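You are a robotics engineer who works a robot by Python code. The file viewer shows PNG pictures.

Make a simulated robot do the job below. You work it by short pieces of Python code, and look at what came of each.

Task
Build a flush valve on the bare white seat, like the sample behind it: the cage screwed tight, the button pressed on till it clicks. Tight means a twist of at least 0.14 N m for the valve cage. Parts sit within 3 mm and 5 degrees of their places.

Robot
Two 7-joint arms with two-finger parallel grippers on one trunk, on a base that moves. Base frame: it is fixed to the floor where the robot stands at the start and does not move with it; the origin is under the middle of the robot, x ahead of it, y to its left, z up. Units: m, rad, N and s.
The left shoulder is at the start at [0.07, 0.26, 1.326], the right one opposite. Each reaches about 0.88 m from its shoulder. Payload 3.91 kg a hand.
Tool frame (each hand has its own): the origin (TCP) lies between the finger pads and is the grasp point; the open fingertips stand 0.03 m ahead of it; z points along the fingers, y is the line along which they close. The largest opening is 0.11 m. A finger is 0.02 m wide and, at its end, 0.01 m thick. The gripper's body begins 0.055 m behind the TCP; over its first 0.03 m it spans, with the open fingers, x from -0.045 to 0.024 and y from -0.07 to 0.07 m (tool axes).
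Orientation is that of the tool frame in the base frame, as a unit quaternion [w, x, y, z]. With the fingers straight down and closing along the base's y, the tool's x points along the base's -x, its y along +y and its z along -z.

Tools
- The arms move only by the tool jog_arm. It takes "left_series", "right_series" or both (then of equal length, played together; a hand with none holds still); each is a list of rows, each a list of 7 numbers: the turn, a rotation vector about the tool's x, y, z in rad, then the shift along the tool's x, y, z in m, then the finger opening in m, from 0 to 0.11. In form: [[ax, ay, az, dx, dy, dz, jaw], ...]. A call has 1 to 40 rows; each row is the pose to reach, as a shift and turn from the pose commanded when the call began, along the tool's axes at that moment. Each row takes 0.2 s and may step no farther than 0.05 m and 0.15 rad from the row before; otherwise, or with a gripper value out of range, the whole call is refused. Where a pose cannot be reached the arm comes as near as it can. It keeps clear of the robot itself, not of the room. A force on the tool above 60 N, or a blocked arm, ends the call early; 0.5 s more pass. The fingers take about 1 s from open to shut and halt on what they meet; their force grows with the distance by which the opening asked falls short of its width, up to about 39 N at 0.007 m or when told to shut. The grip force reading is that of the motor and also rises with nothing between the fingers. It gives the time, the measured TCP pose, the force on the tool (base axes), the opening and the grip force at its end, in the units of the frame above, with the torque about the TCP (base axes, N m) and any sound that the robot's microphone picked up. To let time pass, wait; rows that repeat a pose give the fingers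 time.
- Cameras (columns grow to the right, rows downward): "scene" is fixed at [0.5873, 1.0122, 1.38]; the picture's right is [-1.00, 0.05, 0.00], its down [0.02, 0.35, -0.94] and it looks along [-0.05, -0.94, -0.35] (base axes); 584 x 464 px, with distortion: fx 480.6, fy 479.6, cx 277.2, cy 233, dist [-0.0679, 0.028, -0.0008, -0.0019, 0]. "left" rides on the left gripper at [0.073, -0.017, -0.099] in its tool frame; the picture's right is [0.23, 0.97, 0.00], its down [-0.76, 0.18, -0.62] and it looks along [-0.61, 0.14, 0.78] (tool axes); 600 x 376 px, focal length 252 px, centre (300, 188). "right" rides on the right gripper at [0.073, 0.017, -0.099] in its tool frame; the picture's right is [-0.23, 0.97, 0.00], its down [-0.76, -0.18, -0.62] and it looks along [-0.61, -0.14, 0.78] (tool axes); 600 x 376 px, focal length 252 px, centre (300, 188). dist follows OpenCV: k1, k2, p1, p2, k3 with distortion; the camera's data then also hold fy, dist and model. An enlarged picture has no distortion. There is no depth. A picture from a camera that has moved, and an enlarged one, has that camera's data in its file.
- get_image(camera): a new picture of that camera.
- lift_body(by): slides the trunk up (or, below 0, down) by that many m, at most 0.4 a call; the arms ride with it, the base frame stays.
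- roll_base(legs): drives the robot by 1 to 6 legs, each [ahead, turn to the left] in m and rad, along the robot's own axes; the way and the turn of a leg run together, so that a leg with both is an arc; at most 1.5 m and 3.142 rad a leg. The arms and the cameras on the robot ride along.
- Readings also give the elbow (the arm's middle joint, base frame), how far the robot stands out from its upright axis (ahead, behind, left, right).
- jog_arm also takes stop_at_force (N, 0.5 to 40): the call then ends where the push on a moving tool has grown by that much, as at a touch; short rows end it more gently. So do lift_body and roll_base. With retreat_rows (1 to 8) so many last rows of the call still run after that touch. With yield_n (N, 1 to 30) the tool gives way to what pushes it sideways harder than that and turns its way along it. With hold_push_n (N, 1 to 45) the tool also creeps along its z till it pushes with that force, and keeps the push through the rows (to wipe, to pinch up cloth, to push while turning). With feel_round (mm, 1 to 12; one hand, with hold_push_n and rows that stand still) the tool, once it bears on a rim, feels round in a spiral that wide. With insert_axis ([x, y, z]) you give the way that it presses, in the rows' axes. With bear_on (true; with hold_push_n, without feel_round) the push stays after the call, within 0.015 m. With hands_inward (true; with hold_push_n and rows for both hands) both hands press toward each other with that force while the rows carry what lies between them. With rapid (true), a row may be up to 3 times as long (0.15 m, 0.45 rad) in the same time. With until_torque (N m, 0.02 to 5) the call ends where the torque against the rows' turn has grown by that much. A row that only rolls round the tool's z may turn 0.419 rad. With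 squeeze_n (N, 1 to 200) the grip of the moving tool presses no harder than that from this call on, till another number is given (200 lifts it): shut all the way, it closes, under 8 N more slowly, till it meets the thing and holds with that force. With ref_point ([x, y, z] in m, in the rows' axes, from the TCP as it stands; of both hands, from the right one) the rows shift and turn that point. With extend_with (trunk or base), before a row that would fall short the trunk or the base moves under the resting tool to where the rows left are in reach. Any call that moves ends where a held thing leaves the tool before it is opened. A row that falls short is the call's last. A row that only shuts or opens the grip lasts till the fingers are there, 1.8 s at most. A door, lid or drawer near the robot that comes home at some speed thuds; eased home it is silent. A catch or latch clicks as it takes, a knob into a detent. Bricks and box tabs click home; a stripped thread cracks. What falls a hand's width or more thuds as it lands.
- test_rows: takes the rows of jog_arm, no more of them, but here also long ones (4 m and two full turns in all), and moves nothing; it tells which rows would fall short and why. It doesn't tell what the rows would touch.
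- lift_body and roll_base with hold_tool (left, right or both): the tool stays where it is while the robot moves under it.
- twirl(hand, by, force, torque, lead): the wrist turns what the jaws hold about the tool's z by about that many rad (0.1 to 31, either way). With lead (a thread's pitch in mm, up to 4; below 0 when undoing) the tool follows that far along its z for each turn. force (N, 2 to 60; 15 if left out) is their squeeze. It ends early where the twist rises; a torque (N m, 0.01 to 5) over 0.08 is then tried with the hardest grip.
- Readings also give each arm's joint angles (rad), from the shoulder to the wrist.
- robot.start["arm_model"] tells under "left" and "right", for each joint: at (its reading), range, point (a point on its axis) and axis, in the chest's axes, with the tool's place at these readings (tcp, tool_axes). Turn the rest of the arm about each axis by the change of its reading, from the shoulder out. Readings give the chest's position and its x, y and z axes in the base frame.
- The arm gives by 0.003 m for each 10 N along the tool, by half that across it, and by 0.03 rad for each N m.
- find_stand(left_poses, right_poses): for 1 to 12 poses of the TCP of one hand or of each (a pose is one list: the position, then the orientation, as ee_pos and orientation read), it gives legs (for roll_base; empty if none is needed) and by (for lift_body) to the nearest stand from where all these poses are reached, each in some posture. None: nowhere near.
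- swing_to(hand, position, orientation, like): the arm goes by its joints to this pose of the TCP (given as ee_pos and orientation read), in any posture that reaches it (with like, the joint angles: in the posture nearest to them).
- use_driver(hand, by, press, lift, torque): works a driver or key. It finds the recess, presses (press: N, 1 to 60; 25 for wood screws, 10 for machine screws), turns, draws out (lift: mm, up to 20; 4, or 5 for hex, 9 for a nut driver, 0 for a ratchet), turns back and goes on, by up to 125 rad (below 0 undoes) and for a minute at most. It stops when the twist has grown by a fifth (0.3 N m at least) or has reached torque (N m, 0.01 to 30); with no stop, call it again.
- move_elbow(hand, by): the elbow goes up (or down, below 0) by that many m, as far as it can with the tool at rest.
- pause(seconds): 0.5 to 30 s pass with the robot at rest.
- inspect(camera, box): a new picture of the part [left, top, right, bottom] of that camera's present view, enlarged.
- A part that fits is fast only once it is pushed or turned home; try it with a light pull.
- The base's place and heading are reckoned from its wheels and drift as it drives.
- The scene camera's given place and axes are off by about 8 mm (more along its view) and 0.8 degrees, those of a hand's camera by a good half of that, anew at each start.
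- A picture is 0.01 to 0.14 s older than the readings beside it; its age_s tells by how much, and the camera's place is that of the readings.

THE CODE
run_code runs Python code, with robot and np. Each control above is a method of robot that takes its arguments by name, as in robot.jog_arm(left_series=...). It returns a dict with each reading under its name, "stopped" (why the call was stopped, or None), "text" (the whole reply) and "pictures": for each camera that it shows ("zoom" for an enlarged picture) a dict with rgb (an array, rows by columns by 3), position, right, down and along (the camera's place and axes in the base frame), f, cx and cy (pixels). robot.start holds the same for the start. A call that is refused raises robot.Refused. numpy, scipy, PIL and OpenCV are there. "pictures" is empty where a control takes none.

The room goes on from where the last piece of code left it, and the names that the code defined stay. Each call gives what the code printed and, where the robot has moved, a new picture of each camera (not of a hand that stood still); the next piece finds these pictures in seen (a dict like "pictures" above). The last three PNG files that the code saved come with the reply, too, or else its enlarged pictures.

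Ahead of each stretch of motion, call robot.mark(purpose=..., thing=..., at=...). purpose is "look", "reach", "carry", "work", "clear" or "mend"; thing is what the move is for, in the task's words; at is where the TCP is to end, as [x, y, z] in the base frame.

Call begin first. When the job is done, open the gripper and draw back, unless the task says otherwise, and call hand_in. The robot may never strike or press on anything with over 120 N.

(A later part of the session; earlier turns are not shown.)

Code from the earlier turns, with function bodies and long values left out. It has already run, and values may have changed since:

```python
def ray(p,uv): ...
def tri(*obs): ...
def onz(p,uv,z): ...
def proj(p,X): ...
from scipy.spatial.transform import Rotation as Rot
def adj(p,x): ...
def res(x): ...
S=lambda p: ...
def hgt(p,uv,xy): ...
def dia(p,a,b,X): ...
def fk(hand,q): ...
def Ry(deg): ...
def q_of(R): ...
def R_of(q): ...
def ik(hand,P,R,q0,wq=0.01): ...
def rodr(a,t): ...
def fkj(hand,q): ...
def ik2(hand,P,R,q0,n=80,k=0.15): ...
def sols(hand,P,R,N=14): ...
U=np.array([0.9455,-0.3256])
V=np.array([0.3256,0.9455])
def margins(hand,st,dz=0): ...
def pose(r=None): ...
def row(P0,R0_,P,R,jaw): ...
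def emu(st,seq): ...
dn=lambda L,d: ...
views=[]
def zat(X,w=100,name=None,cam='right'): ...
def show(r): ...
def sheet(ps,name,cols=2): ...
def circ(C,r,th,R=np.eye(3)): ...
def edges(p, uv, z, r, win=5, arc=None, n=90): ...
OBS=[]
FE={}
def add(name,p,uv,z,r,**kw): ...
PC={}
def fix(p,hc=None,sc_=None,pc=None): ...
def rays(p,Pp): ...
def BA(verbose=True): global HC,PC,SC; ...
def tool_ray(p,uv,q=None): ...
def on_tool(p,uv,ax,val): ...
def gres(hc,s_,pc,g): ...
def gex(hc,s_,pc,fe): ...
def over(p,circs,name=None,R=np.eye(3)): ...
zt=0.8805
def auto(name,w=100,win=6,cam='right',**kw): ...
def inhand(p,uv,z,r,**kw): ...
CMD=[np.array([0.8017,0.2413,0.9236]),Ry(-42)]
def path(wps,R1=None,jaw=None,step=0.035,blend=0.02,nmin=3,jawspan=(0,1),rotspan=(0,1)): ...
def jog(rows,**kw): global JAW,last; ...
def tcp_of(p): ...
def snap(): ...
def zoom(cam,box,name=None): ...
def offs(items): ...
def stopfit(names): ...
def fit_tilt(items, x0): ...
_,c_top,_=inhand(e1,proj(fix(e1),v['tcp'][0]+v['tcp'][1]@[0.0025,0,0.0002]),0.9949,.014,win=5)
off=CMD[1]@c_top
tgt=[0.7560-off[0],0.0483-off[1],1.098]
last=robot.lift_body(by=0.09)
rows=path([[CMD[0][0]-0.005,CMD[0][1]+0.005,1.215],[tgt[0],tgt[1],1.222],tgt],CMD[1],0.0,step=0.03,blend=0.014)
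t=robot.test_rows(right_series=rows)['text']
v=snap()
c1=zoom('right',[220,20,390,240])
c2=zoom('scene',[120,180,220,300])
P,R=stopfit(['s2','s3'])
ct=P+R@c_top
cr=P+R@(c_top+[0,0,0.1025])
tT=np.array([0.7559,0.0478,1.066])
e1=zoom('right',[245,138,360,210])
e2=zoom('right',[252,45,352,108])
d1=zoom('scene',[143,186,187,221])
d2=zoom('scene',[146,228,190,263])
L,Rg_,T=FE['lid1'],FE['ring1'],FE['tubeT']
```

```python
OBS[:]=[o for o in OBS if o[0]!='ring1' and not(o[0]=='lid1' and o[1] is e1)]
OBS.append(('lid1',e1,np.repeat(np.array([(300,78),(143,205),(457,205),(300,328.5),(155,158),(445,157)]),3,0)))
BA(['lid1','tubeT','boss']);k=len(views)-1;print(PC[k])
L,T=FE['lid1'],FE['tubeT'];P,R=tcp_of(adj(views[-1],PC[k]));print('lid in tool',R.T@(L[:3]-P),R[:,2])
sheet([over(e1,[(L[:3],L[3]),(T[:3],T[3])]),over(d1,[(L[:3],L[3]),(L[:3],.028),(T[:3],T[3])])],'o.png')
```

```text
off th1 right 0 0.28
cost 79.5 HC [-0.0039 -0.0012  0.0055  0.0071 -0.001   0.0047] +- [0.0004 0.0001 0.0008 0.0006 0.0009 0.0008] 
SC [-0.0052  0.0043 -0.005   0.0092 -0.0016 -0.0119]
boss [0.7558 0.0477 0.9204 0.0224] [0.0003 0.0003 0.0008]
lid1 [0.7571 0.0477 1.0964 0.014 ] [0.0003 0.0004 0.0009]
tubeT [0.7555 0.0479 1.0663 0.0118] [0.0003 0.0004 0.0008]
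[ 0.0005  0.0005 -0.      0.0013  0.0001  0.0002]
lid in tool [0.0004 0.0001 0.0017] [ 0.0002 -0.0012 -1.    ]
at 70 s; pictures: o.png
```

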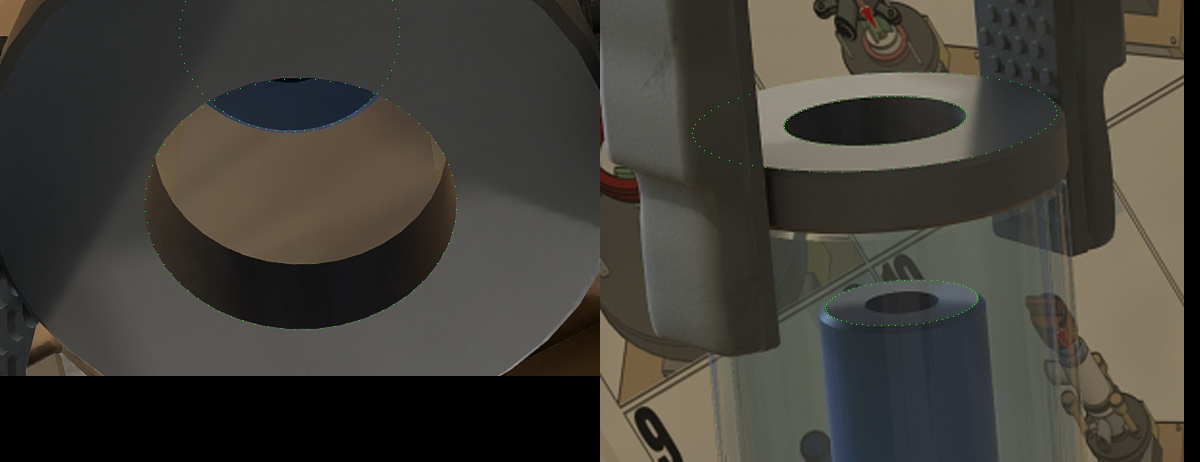

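```python
c_top=np.array([0.0004,0.0001,0.0017])
robot.mark(purpose='carry',thing='valve cage',at=[0.756,0.0475,1.036])
Rn=Rot.from_rotvec([-0.002,0.004,0]).as_matrix()@CMD[1];xy=CMD[0][:2]+[-0.0015,0.0002];z0=CMD[0][2]
jog([row(*CMD,[xy[0],xy[1],z0-d/1000],Rn,0.0) for d in (1.5,5,9.5,14,16.5,17)],stop_at_force=5)
v=snap()
P,R=stopfit(['s2','s3']);ct=P+R@c_top;tT=FE['tubeT'][:3];print((ct-tT)*1e3,R[:,2])
e1=zoom('right',[245,138,360,210]);d1=zoom('scene',[143,190,187,225])
sheet([over(e1,[(ct,.014),(ct-[0,0,.01],.014),(tT,.0118)]),over(d1,[(ct,.014),(ct,.028),(tT,.012)])],'o.png')
```

```text
t 71.6 P [0.755  0.0466 1.0814] z [-0.0011  0.0026 -1.    ] yaw -42.1 F [0.5, 0.6, -0.9] T [-0.04, 0.0, -0.01] open 0.0569 grip 30.1 q [1.745, 0.686, -2.138, 2.169, -1.115, -0.134, -2.183] stopped None
  > right joints allow a turn about the tool's z of: [5.236, -0.873]
  cmd [0.7557 0.0472 1.081 ] err mm [-0.7 -0.6  0.4] mrad [ 5. -3.  1.]
  tcp by camera [0.7562 0.0488 1.0815] err mm [0.5 1.6 0.5] mrad [ 0. -3.  1.]
s2 right [0.6967 0.0226 0.8932] r 0.0039 inl 0.93
s3 right [0.8157 0.0813 0.8932] r 0.0038 inl 1.00
stop [-0.0405  0.0421 -0.0831  0.1582  0.1164 -0.1064]
[ 0.4159  1.2711 13.3521] [-0.0013 -0.0017 -1.    ]
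at 72 s; pictures: scene, right, o.png
```

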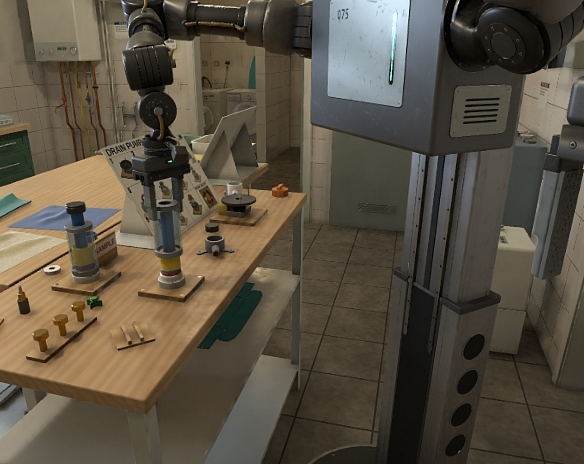

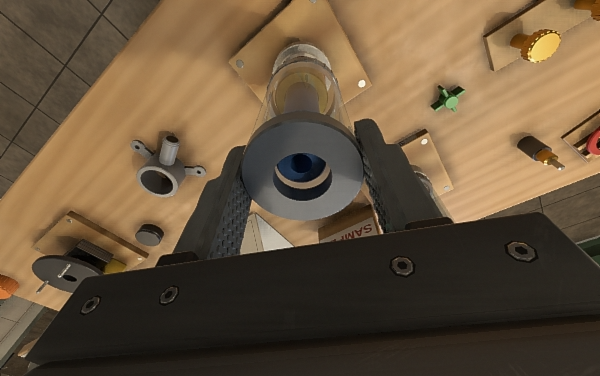

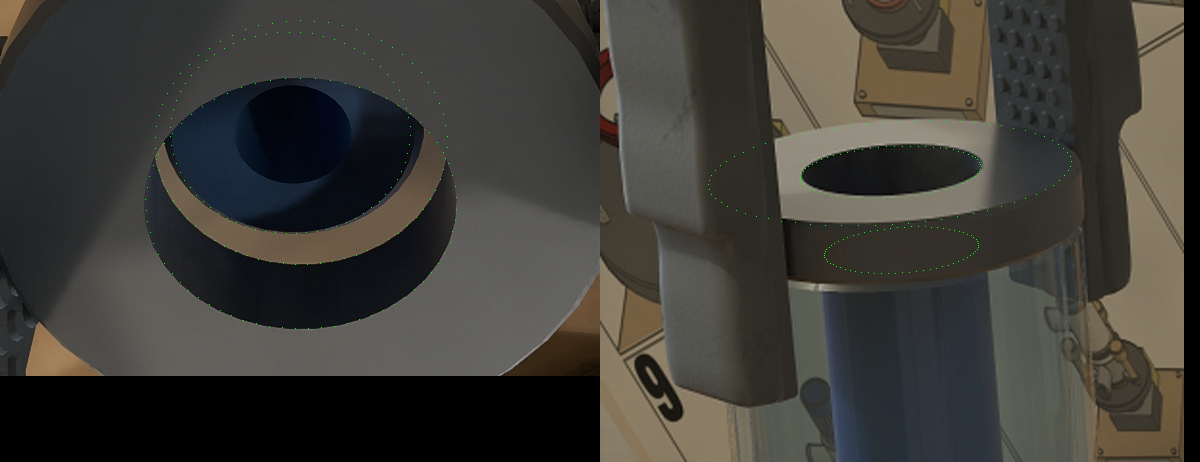

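```python
xy=CMD[0][:2]+[-0.0002,-0.0008];z0=CMD[0][2]
robot.mark(purpose='carry',thing='valve cage',at=[xy[0],xy[1],1.032])
jog([row(*CMD,[xy[0],xy[1],z0-d/1000],CMD[1],0.0) for d in (0.7,2,3.5,5,7,10,14,19,24,29,34,38,41,43,45,47,49,51,53,55,57)],stop_at_force=6)
v=snap()
P,R=stopfit(['s2','s3']);ct=P+R@c_top;print(ct,R[:,2])
e1=zoom('right',[215,45,395,260]);d1=zoom('scene',[120,195,220,300]);d2=zoom('scene',[150,255,194,295]);d3=zoom('scene',[64,251,108,291])
sheet([e1,d1,d2,d3],'o.png')
```

```text
t 76.2 P [0.7547 0.0471 1.0302] z [ 0.  0. -1.] yaw -42.1 F [1.9, -2.1, 1.5] T [-0.07, 0.02, 0.0] open 0.0569 grip 30.5 q [1.618, 0.672, -2.155, 2.08, -1.059, -0.227, -2.255] stopped stopped in row 21 (right hand): the force on the tool changed by as much as was asked; the commanded pose now lies on the row's line, as far along as the tool got
  > right joints allow a turn about the tool's z of: [5.236, -0.698]
  > stopped in row 21 (right hand): the force on the tool changed by as much as was asked; the commanded pose now lies on the row's line, as far along as the tool got
  cmd [0.7555 0.0464 1.0302] err mm [-0.8  0.7 -0. ] mrad [ 2. -4.  1.]
  tcp by camera [0.7563 0.0459 1.03  ] err mm [ 0.8 -0.5 -0.2] mrad [-0. -5.  1.]
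s2 right [0.6969 0.0208 0.8932] r 0.0039 inl 0.93
s3 right [0.8162 0.0797 0.8932] r 0.0038 inl 1.00
stop [-0.2834  0.8458 -0.0229  1.8221  0.4798 -0.122 ]
[0.7557 0.0472 1.0281] [ 0.0006 -0.0003 -1.    ]
at 76 s; pictures: scene, right, o.png
```

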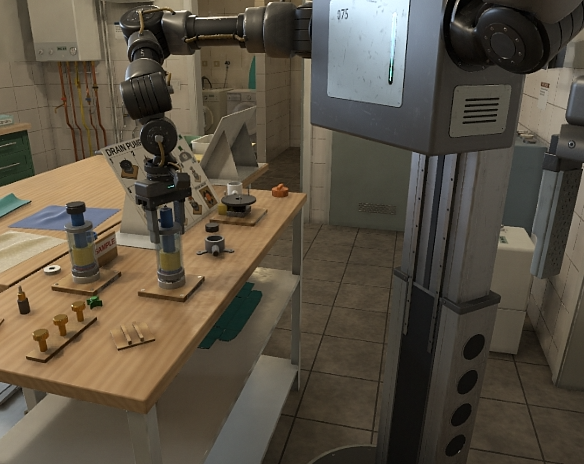

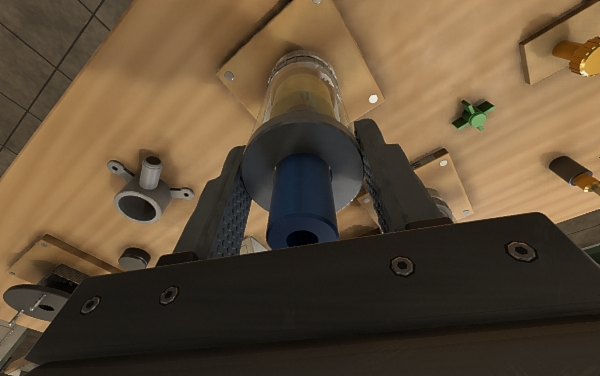

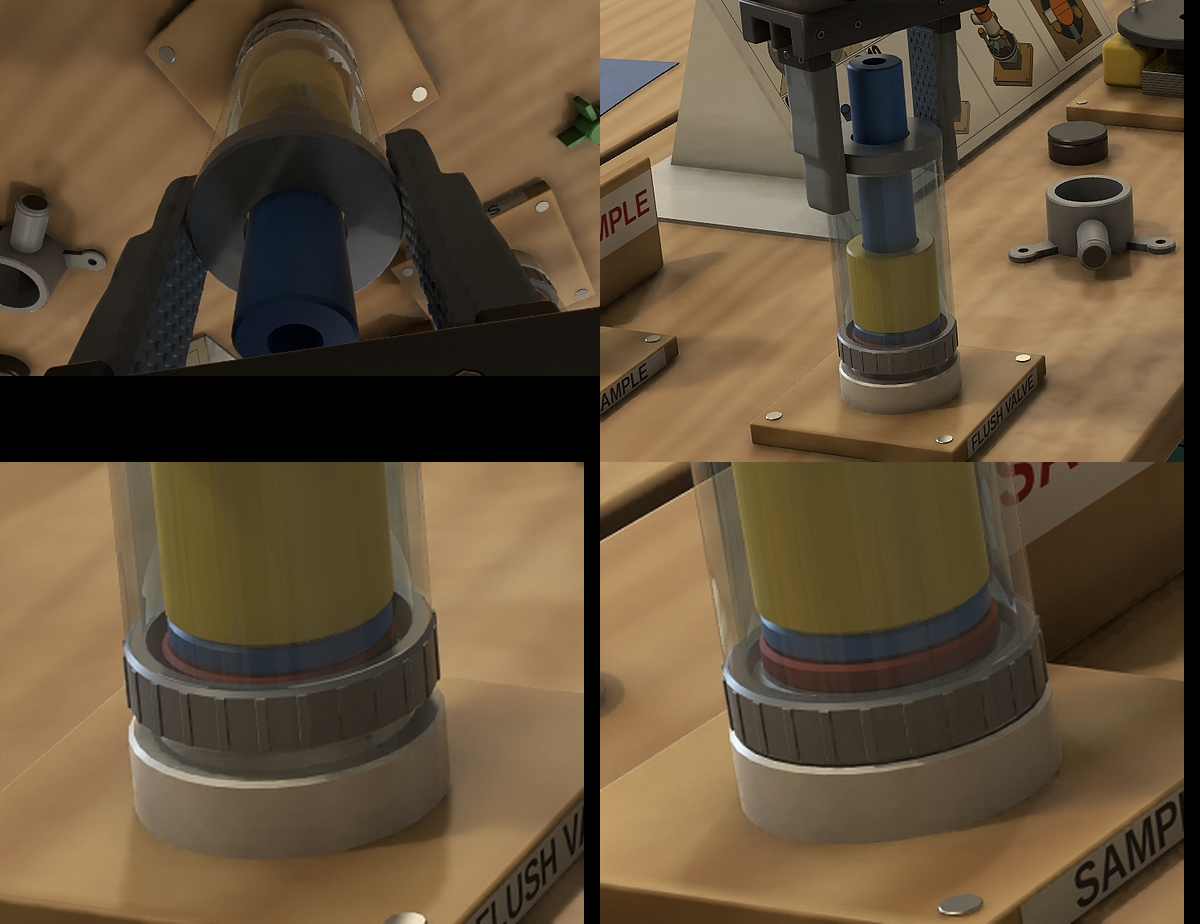

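```python
robot.mark(purpose='work',thing='valve cage',at=[0.7555,0.047,1.024])
d2p=d2;z_a=ct[2]
angs=np.cumsum([0,0.05,0.12,0.2]+[0.27]*15+[0.2,0.12,0.05]);print(angs[-1])
sh=CMD[1].T@np.array([0.0001,0.0002,0])
rows=[[0,0,float(a),float(sh[0]),float(sh[1]),0.0003,0.0] for a in angs]
jog(rows,hold_push_n=5,until_torque=0.16,squeeze_n=14)
v=snap();P,R=v['tcp'];print(P+R@c_top,R[:,2])
d2=zoom('scene',[150,255,194,295]);sheet([d2p,d2],'o.png')
```

```text
4.79
t 81.0 P [0.7541 0.0469 1.0258] z [-0.0011 -0.0026 -1.    ] yaw 43.7 F [1.1, -2.7, 3.8] T [0.03, 0.07, 0.03] open 0.0572 grip 16.5 q [1.361, 0.745, -1.758, 2.054, -1.349, -0.286, 2.485] stopped None
  > right joints allow a turn about the tool's z of: [0.524, -5.411]
  cmd [0.7556 0.0466 1.0258] err mm [-1.5  0.3  0. ] mrad [-1. -3.  4.]
  tcp by camera [0.7567 0.0468 1.0273] err mm [1.1 0.2 1.5] mrad [ 1. -3.  3.]
[0.7564 0.0466 1.0256] [-0.0007 -0.0012 -1.    ]
at 81 s; pictures: scene, right, o.png
```

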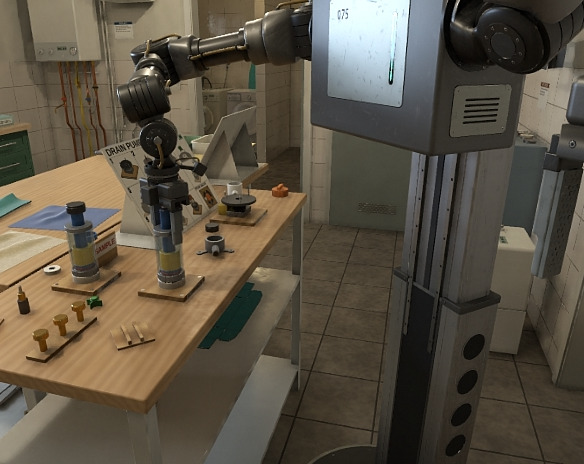

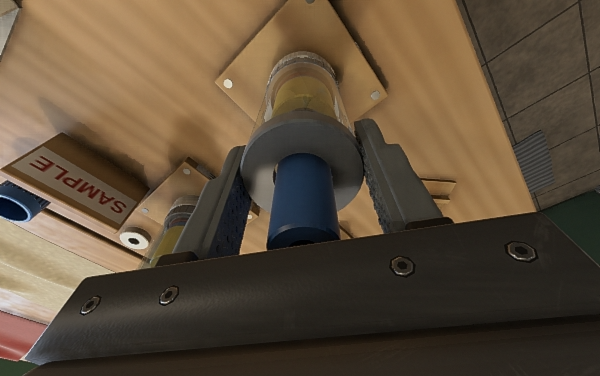

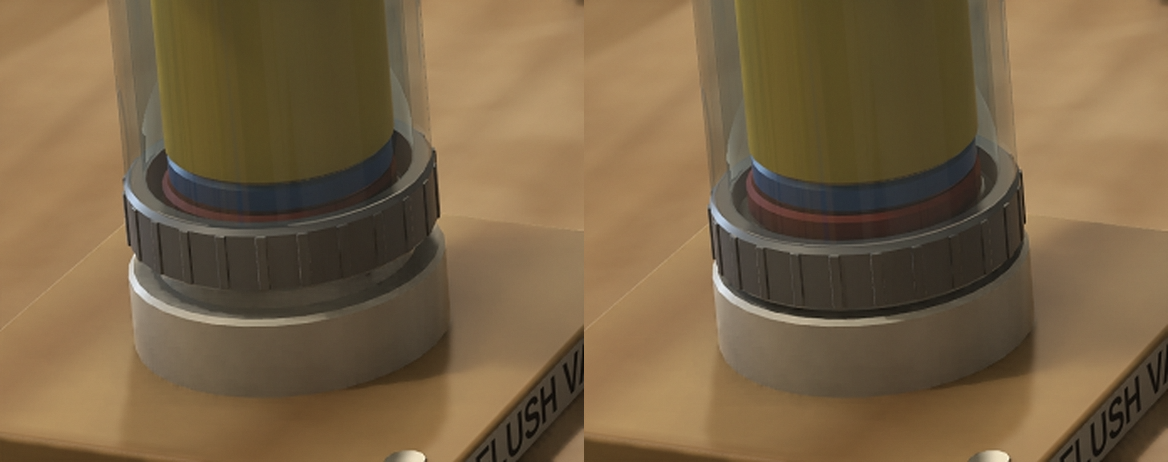

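```python
robot.mark(purpose='work',thing='valve cage',at=[0.7555,0.047,1.024])
d2p=d2
last=robot.twirl(hand='right',by=7.0,force=15,torque=0.24,lead=3.5);show(last)
v=snap();P,R=v['tcp'];print(P+R@c_top,R[:,2])
d2=zoom('scene',[150,255,194,295]);sheet([d2p,d2],'o.png')
```

```text
t 94.7 P [0.756  0.0458 1.0241] z [-0.0019  0.007  -1.    ] yaw 142.4 F [-0.8, 0.1, 0.6] T [-0.02, 0.04, -0.03] open 0.0724 grip 0.0 q [1.312, 0.759, -1.691, 2.051, -1.382, -0.304, 0.742] stopped the twist at the wrist rose to the torque asked for
  > fingers rolled: 1.396
  > strokes: 3
  > stopped: the twist at the wrist rose to the torque asked for
  tcp by camera [0.7561 0.0458 1.0245] err mm [ 0.5 -0.7 -1.3] mrad [  11.   -8. 1727.]
[0.7564 0.0455 1.0228] [ 0.0002  0.008  -1.    ]
at 95 s; pictures: scene, right, o.png
```

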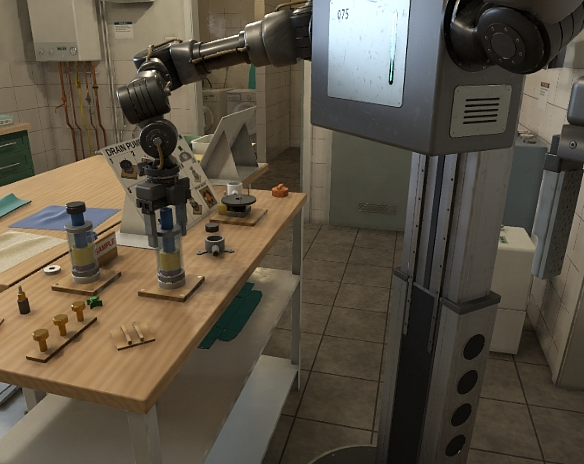

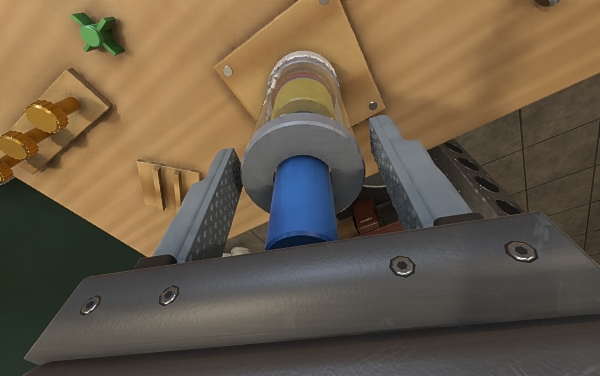

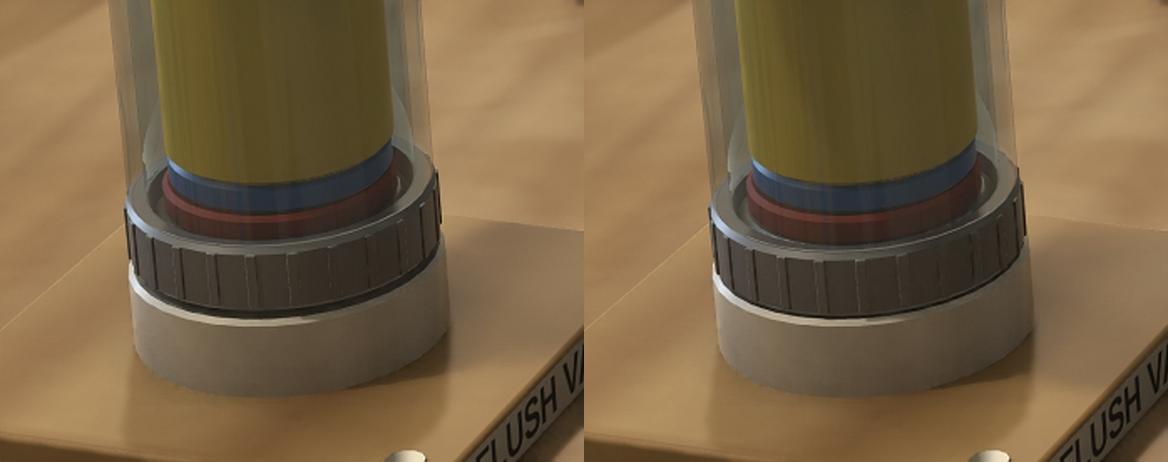

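```python
JAW=0.0724
k5=zoom('scene',[90,120,290,300],'k5.png');k6=zoom('scene',[55,195,105,240]);k7=zoom('scene',[192,212,232,244]);k8=zoom('scene',[143,200,193,245])
q=fix(k5);c0=onz(q,(221,331),zt);c1_=onz(q,(368,213),zt);print(c0,c1_,c0[:2]@U,c1_[:2]@U,'button u',FE['btn0'][:2]@U, 'v',FE['btn0'][:2]@V,c0[:2]@V,c1_[:2]@V)
o,d=ray(q,(64,74));t=(c0[:2]@V-o[:2]@V)/(d[:2]@V);X=o+t*d;print('card top',X,X[:2]@U)
sheet([k6,over(k7,[(FE['btn0'][:3],.019)]),k8],'o.png')
P,R=v['tcp'];CMD[:]=[P.copy(),Rot.from_rotvec([0.006,0,0]).as_matrix()@Ry(np.degrees(np.arctan2(-R[1,0],-R[0,0])))]
bt=FE['btn0'][:3]
for yaw in (-135,-160):
    rows=path([[P[0],P[1],1.125],[0.735,-0.06,1.115],[bt[0],bt[1],1.03],[bt[0],bt[1],0.915]],Ry(yaw),0.064,step=0.04,blend=0.015,rotspan=(0.1,0.85));print(len(rows),robot.test_rows(right_series=rows)['text'])
```

```text
[ 0.8171 -0.182   0.8805] [ 0.684  -0.5928  0.8805] 0.831847462538496 0.8396976942945498 button u 0.7543846498746006 v -0.07098552286823578 0.09395967590212555 -0.3378107942559866
card top [ 0.9581 -0.2306  1.1437] 0.9809672283003399
23 every row is in reach
23 every row is in reach
at 95 s; pictures: scene, k5.png, o.png
```

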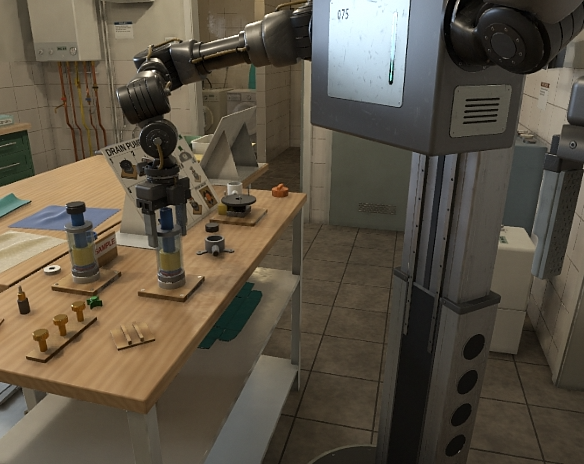

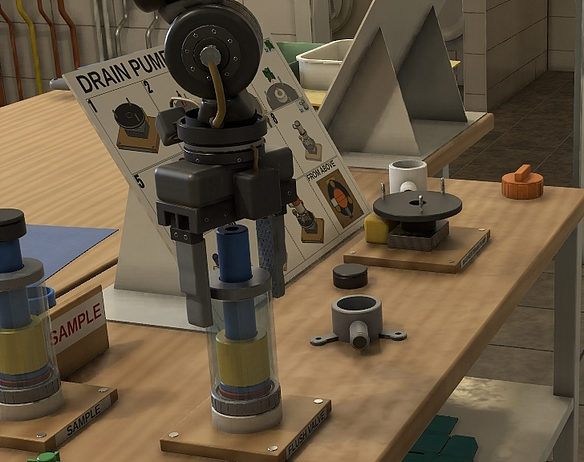

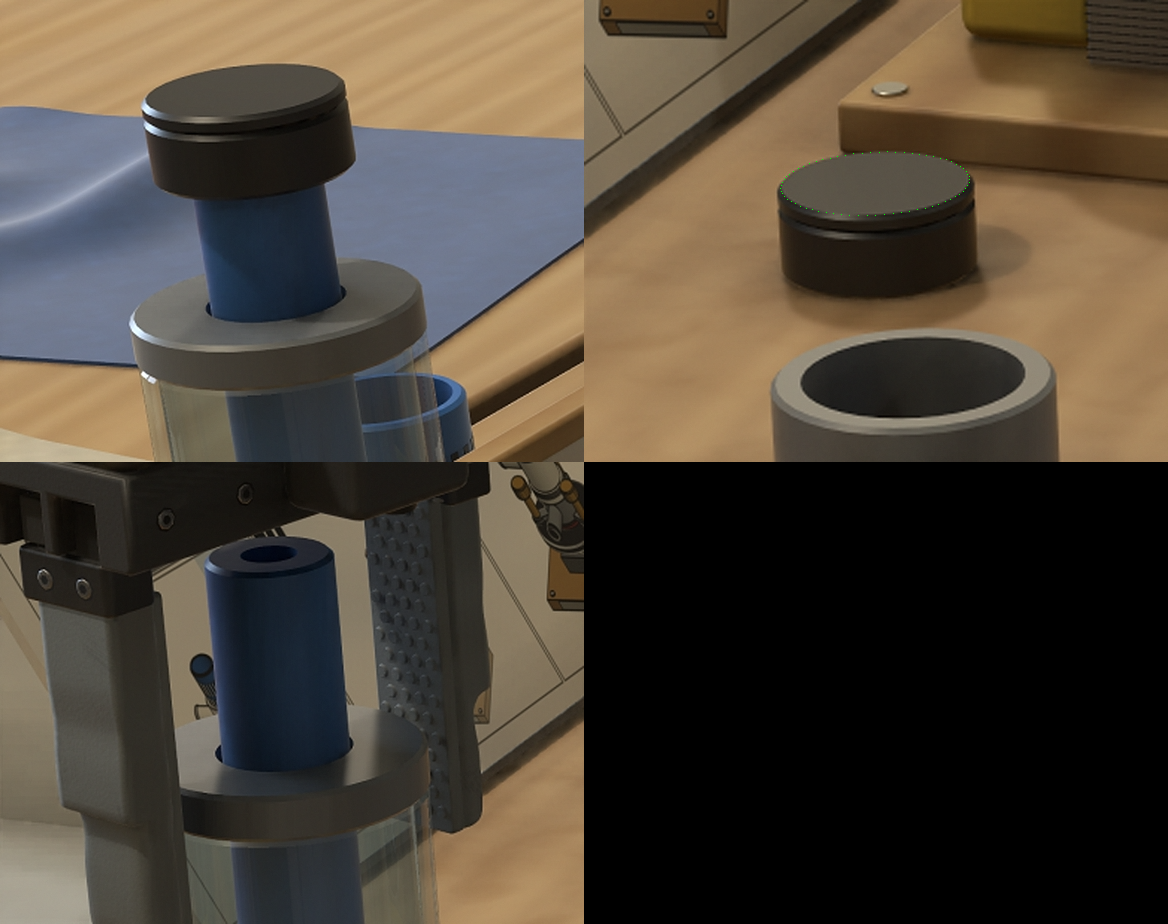

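```python
robot.mark(purpose='reach',thing='button',at=[bt[0],bt[1],0.914])
rows=path([[P[0],P[1],1.125],[0.735,-0.06,1.115],[bt[0],bt[1],1.03],[bt[0],bt[1],0.965]],Ry(-135),0.066,step=0.04,blend=0.015,rotspan=(0.1,0.95),jawspan=(0.3,0.8))
jog(rows)
v=snap();e1=zat(bt,110);sheet([over(e1,[(bt,.019)])],'o.png',1)
b_w,_,_=inhand(e1,proj(fix(e1),bt),bt[2],.019,win=14)
```

```text
t 99.4 P [ 0.6928 -0.3152  0.9653] z [-0.0034  0.0029 -1.    ] yaw -135.0 F [-0.2, -0.2, -0.6] T [0.03, 0.02, -0.01] open 0.0664 grip 0.0 q [1.361, 1.641, -2.183, 1.909, -0.777, -0.229, -1.806] stopped None
  > right joints allow a turn about the tool's z of: [4.712, -1.047]
  cmd [ 0.6902 -0.3127  0.965 ] err mm [ 2.6 -2.5  0.3] mrad [3. 3. 0.]
  tcp by camera [ 0.6938 -0.314   0.9655] err mm [ 3.6 -1.2  0.5] mrad [ 0.  2. -1.]
world [ 0.6901 -0.3134  0.9   ] tool [-0.0021 -0.0029  0.0655] r 0.01868 inl 0.66
at 99 s; pictures: scene, right, o.png
```

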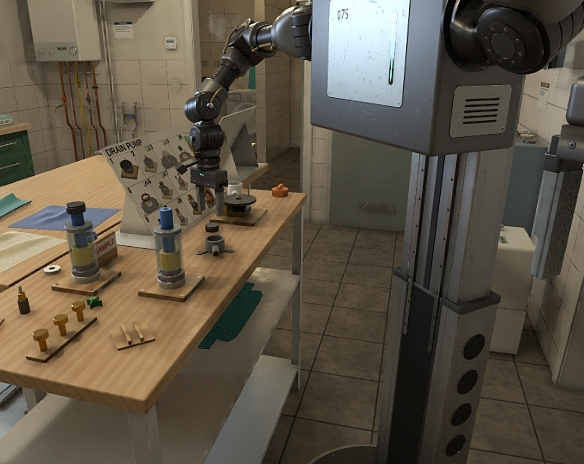

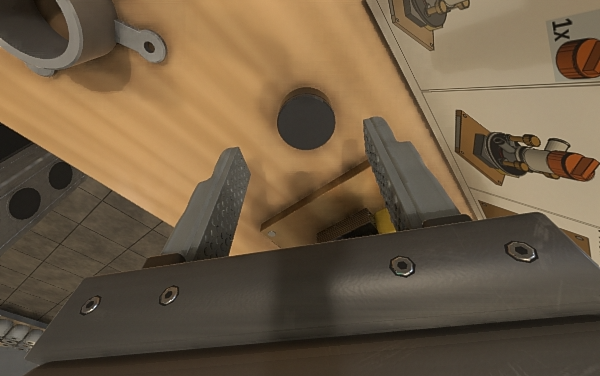

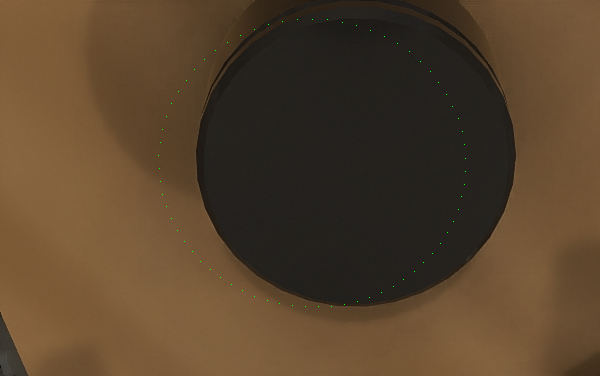

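```python
b_w,b_t,_=inhand(e1,(356,158),bt[2]-0.001,.020,win=3,arc=(-10,190))
P,R=v['tcp'];tgt=CMD[0]+np.r_[(b_w-P)[:2],0.9145-P[2]]
jog(path([tgt],CMD[1],0.056,step=0.017))
v=snap();e1=zoom('right',[245,105,365,195]);b_w[2]=bt[2]-0.001
c2=zoom('scene',[187,205,237,245]);sheet([over(e1,[(b_w,.020)]),c2],'o.png')
b_w,b_t,_=inhand(e1,proj(fix(e1),b_w),b_w[2],.020,win=14,arc=(-10,190))
```

```text
world [ 0.6933 -0.3172  0.899 ] tool [-0.0025  0.002   0.0665] r 0.01980 inl 1.00
t 100.9 P [ 0.69   -0.3155  0.9138] z [-0.0052  0.0022 -1.    ] yaw -135.0 F [-0.8, -0.1, 0.9] T [0.01, -0.02, 0.0] open 0.0563 grip 0.0 q [1.232, 1.506, -2.281, 1.792, -0.538, -0.209, -1.796] stopped None
  > right joints allow a turn about the tool's z of: [4.712, -1.222]
  cmd [ 0.6896 -0.3159  0.914 ] err mm [ 0.4  0.4 -0.2] mrad [2. 5. 0.]
  tcp by camera [ 0.6916 -0.3146  0.9141] err mm [2.  1.3 0.1] mrad [ 1.  5. -1.]
world [ 0.6926 -0.3162  0.899 ] tool [-0.0004  0.0019  0.0151] r 0.01967 inl 0.98
at 101 s; pictures: scene, right, o.png
```

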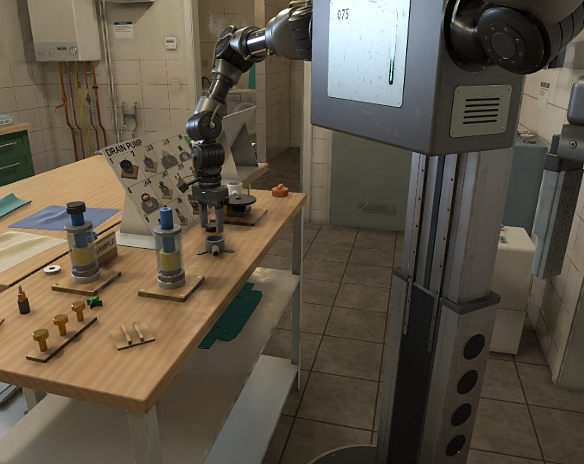

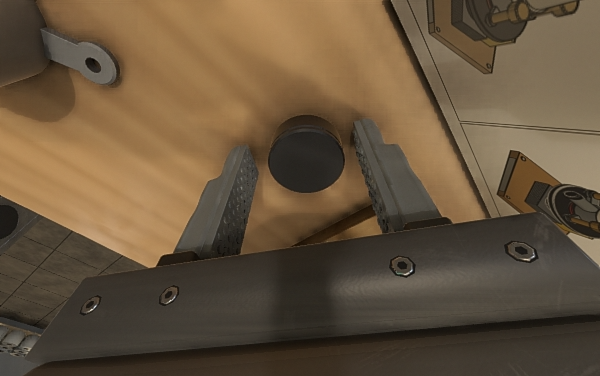

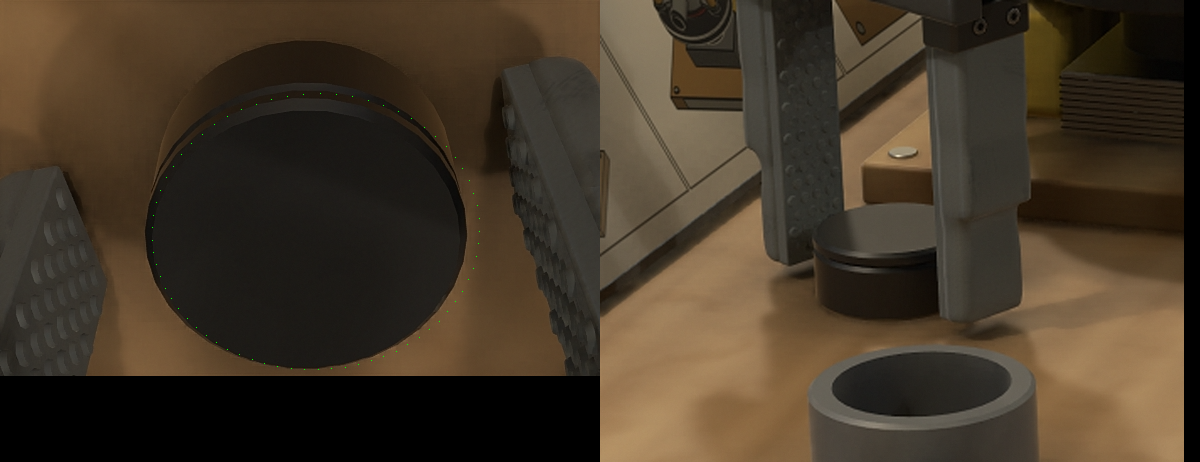

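```python
tgt=CMD[0]+CMD[1]@[-0.001,0.0016,0]
jog([row(*CMD,tgt,CMD[1],0.048),row(*CMD,tgt,CMD[1],0.0),row(*CMD,tgt,CMD[1],0.0)],squeeze_n=200)
v=snap();e0=zoom('right',[245,112,365,200]);hb=v['tcp'][0][2]-0.8805;print('bottom under tcp',hb)
assert 0.034<last['right_opening']<0.043
tgt=[0.7555,0.048,1.0663+hb+0.010]
robot.mark(purpose='carry',thing='button',at=tgt)
rows=path([[CMD[0][0],CMD[0][1]+0.003,1.0],[0.735,-0.09,1.135],[tgt[0],tgt[1],1.14],tgt],Ry(-135),0.0,step=0.04,blend=0.018)
t=robot.test_rows(right_series=rows)['text'];print(t);assert 'every' in t
jog(rows)
v=snap()
e1=zoom('right',[245,112,365,200]);e2=zoom('right',[225,20,385,200]);d1=zoom('scene',[140,180,194,228]);sheet([e0,e1,e2,d1],'o.png')
```

```text
t 101.9 P [ 0.6902 -0.3183  0.9147] z [-0.0052  0.0022 -1.    ] yaw -135.0 F [-0.1, -0.3, 0.6] T [0.01, 0.01, -0.01] open 0.0382 grip 39.3 q [1.23, 1.508, -2.279, 1.789, -0.538, -0.206, -1.801] stopped None
  > right joints allow a turn about the tool's z of: [4.712, -1.222]
  cmd [ 0.6901 -0.3178  0.914 ] err mm [ 0.1 -0.5  0.7] mrad [2. 5. 0.]
  tcp by camera [ 0.6907 -0.317   0.914 ] err mm [0.6 0.7 0. ] mrad [ 2.  5. -1.]
bottom under tcp 0.0334728837970103
every row is in reach
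t 106.3 P [0.7565 0.0474 1.1105] z [-0.0052  0.0022 -1.    ] yaw -135.0 F [-0.7, 0.2, 0.2] T [0.04, -0.04, 0.01] open 0.0382 grip 39.2 q [1.782, 0.714, -2.054, 2.208, -1.196, -0.068, -0.529] stopped None
  > right joints allow a turn about the tool's z of: [3.491, -2.443]
  cmd [0.7555 0.048  1.1098] err mm [ 1.  -0.6  0.7] mrad [2. 5. 0.]
  tcp by camera [0.7561 0.0484 1.1106] err mm [0.6 0.4 0.8] mrad [ 1.  5. -2.]
at 106 s; pictures: scene, right, o.png
```

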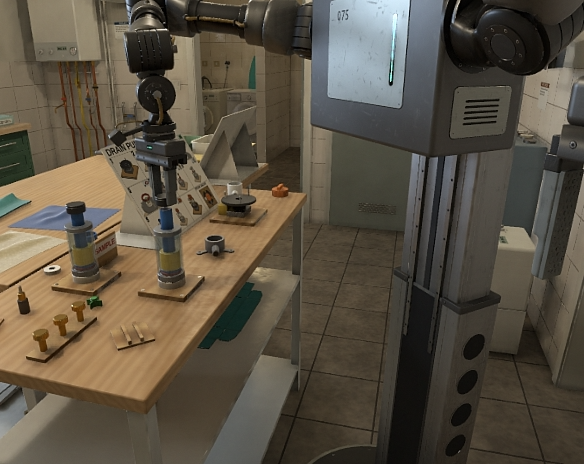

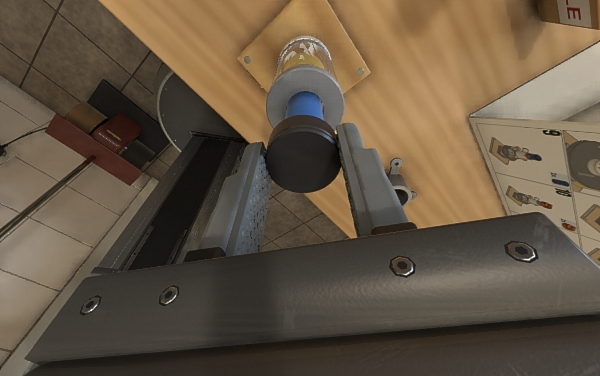

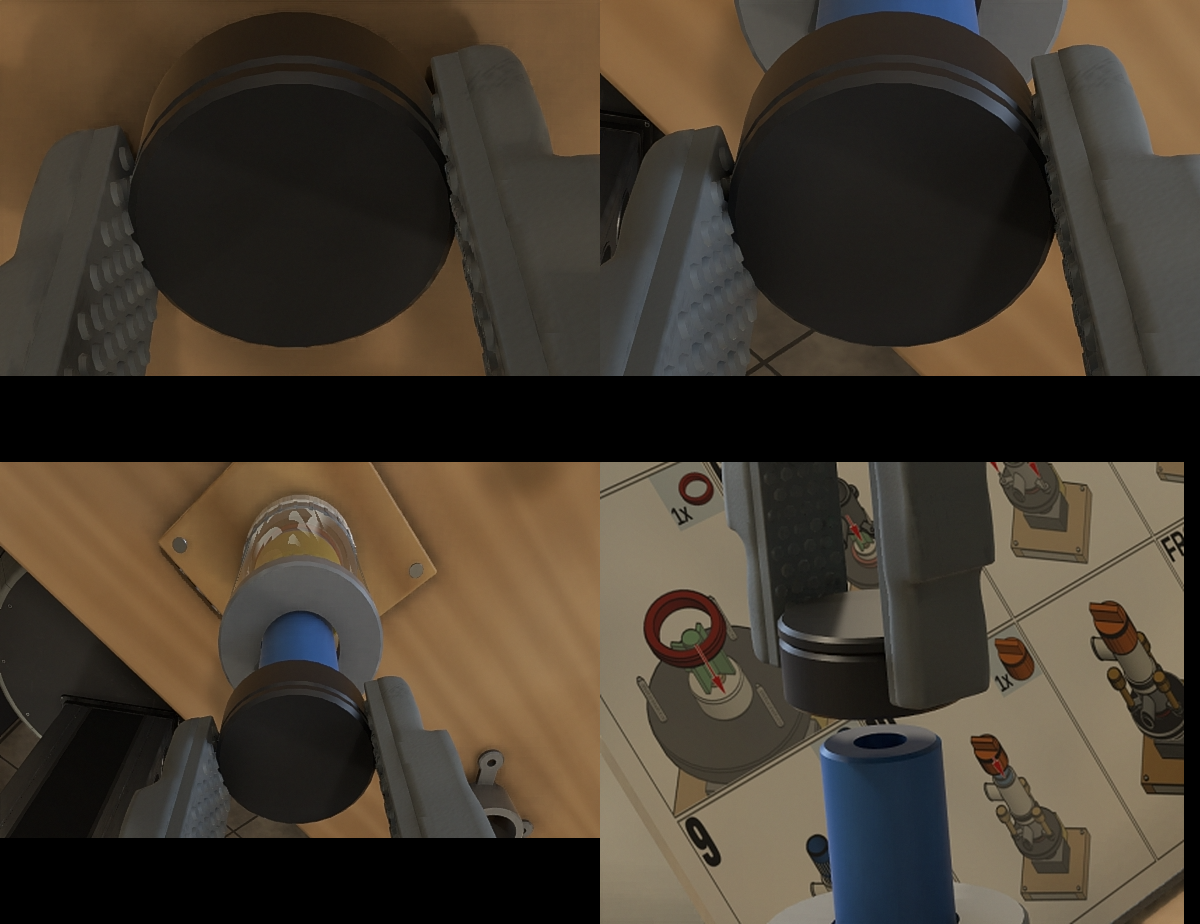

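```python
OBS[:]=[o for o in OBS if o[0] not in('tubeT',)]
P,R=stopfit(['s1','s4'])
g1=zoom('right',[254,62,354,125]);d2=zoom('scene',[148,186,186,218]);d3=zoom('scene',[148,212,188,246])
FE['lid2']=np.array([0.7558,0.0477,1.0225,0.028])
add('lid2',g1,proj(fix(g1),FE['lid2'][:3]),1.0225,.029,win=4,arc=(160,380))
add('lid2',d3,proj(fix(d3),FE['lid2'][:3]),1.0225,.0293,win=3)
FE['btn1']=np.r_[P+R@[-0.0005,0,0.0155],.019]
OBS.append(('btn1',e1,np.repeat(np.array([(297,84),(295,345),(134.5,208),(449,208)]),3,0)))
b=FE['btn1'];L=FE['lid2'];tT=onz(fix(d1),(280,279),1.0663);print(tT,b)
sheet([over(g1,[(L[:3],.028),(L[:3],.014),(L[:3]+[0,0,.02],.013)]),over(d3,[(L[:3],.028),(L[:3],.014)]),over(e1,[(b[:3],.019),(b[:3]-[0,0,.017],.02)]),over(d2,[(b[:3],.019),(b[:3]-[0,0,.017],.02),(tT,.012)])],'o.png')
```

```text
s1 right [0.7321 0.1055 0.8933] r 0.0039 inl 0.93
s4 right [ 0.7907 -0.0132  0.8932] r 0.0039 inl 0.93
stop [-0.4722  0.481  -0.1002  1.4419  1.2957 -0.5255]
lid2 right [0.7593 0.0461 1.0225] r 0.0291 inl 0.96
lid2 scene [0.7794 0.0046 1.0225] r 0.0302 inl 0.69
[0.7554 0.0485 1.0663] [0.755  0.0487 1.095  0.019 ]
at 106 s; pictures: o.png
```

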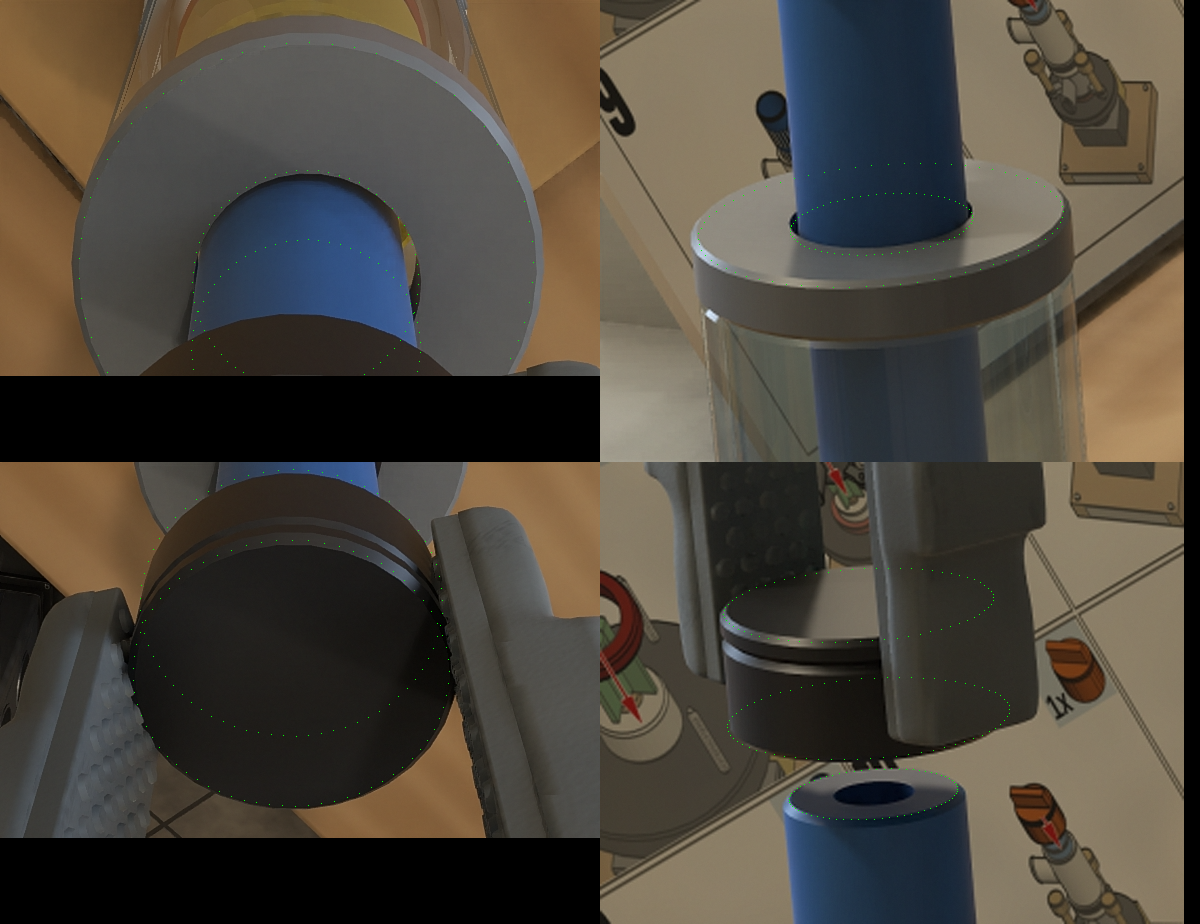

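```python
OBS[:]=[o for o in OBS if o[0] not in('btn1',)]
b_top=R.T@(np.array([0.7548,0.0485,1.095])-P);print(b_top)
robot.mark(purpose='carry',thing='button',at=[0.756,0.048,1.09])
jog(path([CMD[0]+[0.0006,-0.0001,-0.0085]],CMD[1],0.0))
v=snap();P,R=stopfit(['s1','s4']);b=P+R@b_top;tT=np.array([0.75545,0.0484,1.0663]);print(b,(b-tT)*1e3)
g1=zoom('right',[254,62,354,125]);d2=zoom('scene',[148,186,186,218])
sheet([over(g1,[(L[:3],.028),(L[:3],.014),(tT-[0,0,.03],.013)]),over(d2,[(b,.019),(b-[0,0,.017],.02),(tT,.012)])],'o.png')
```

```text
[-0.0008  0.      0.0155]
t 107.3 P [0.7548 0.0479 1.1022] z [-0.0052  0.0022 -1.    ] yaw -135.0 F [0.3, -0.6, -0.3] T [-0.01, -0.01, 0.0] open 0.0382 grip 39.0 q [1.759, 0.71, -2.059, 2.197, -1.189, -0.087, -0.538] stopped None
  > right joints allow a turn about the tool's z of: [3.491, -2.443]
  cmd [0.7561 0.0479 1.1013] err mm [-1.3 -0.   0.9] mrad [2. 5. 0.]
  tcp by camera [0.7559 0.0494 1.1025] err mm [-0.2  1.5  1.3] mrad [ 3.  6. -0.]
s1 right [0.7322 0.1064 0.8933] r 0.0040 inl 0.94
s4 right [ 0.7908 -0.0127  0.8932] r 0.0039 inl 0.96
stop [-0.5713  0.1473 -0.2442  0.6134  1.4854  0.0108]
[0.7545 0.0491 1.0869] [-0.9716  0.7342 20.58  ]
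at 107 s; pictures: scene, right, o.png
```

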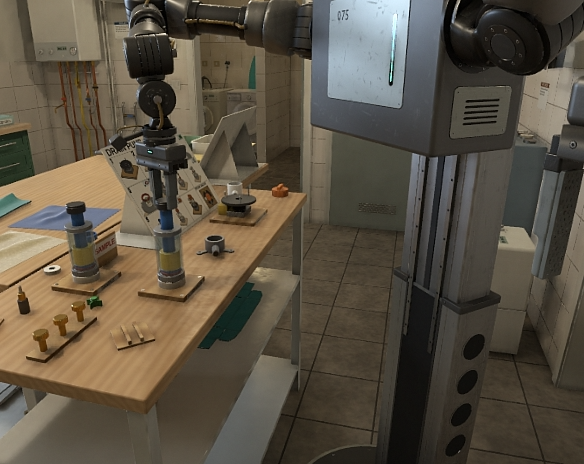

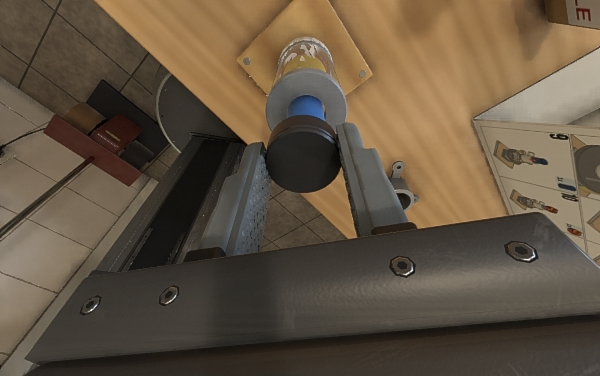

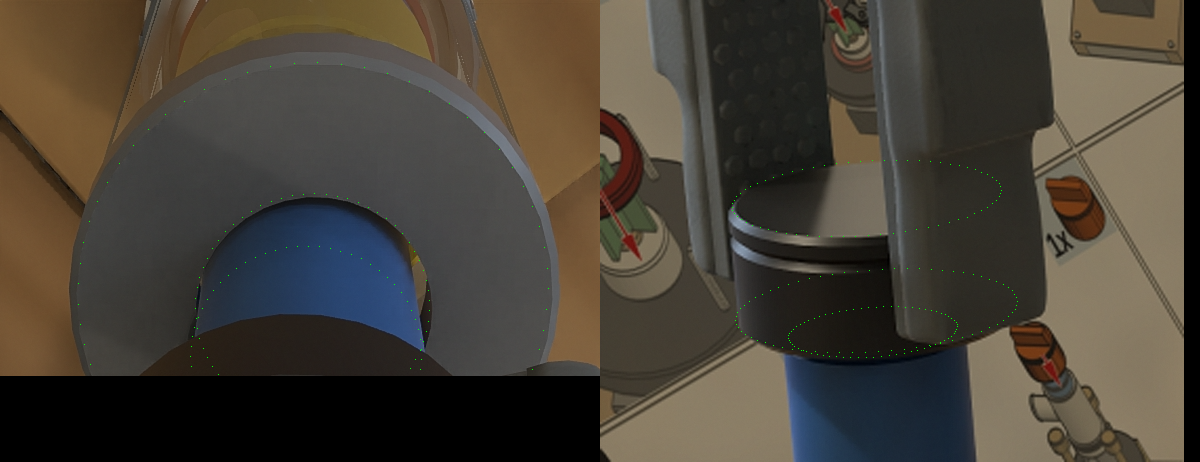

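```python
xy=CMD[0][:2]+[0.0009,-0.0009];z0=CMD[0][2]
jog([row(*CMD,[xy[0],xy[1],z0-d/1000],CMD[1],0.0) for d in (0.5,1.5,2.5,3.5,4.5,6,7.5,9,10.5,12,13.5,15,16.5)],stop_at_force=6)
v=snap();P,R=stopfit(['s1','s4']);b=P+R@b_top;print(b,(b-tT)*1e3)
e1=zoom('right',[245,112,365,200]);d2=zoom('scene',[148,186,186,218])
sheet([over(e1,[(b,.019)]),over(d2,[(b,.019),(b-[0,0,.017],.02),(tT,.012)])],'o.png')
```

```text
t 110.3 P [0.7569 0.0487 1.0875] z [-0.0063 -0.0004 -1.    ] yaw -135.1 F [-0.8, -0.8, 3.8] T [-0.04, 0.03, -0.02] open 0.0382 grip 38.2 q [1.73, 0.703, -2.084, 2.168, -1.161, -0.119, -0.564] stopped None
  > right joints allow a turn about the tool's z of: [3.491, -2.443]
  > heard: snap
  cmd [0.757  0.047  1.0848] err mm [-0.1  1.7  2.7] mrad [-0.  6. -1.]
  tcp by camera [0.7573 0.0482 1.0864] err mm [0.3 1.2 1.6] mrad [ 1.  7. -2.]
s1 right [0.7318 0.1058 0.8933] r 0.0040 inl 0.99
s4 right [ 0.7903 -0.0133  0.8932] r 0.0039 inl 0.88
stop [-0.4576  0.4795 -0.1512  1.4911  1.1944  0.1017]
[0.7561 0.0483 1.0708] [ 0.6082 -0.0957  4.4712]
at 110 s; pictures: scene, right, o.png
```

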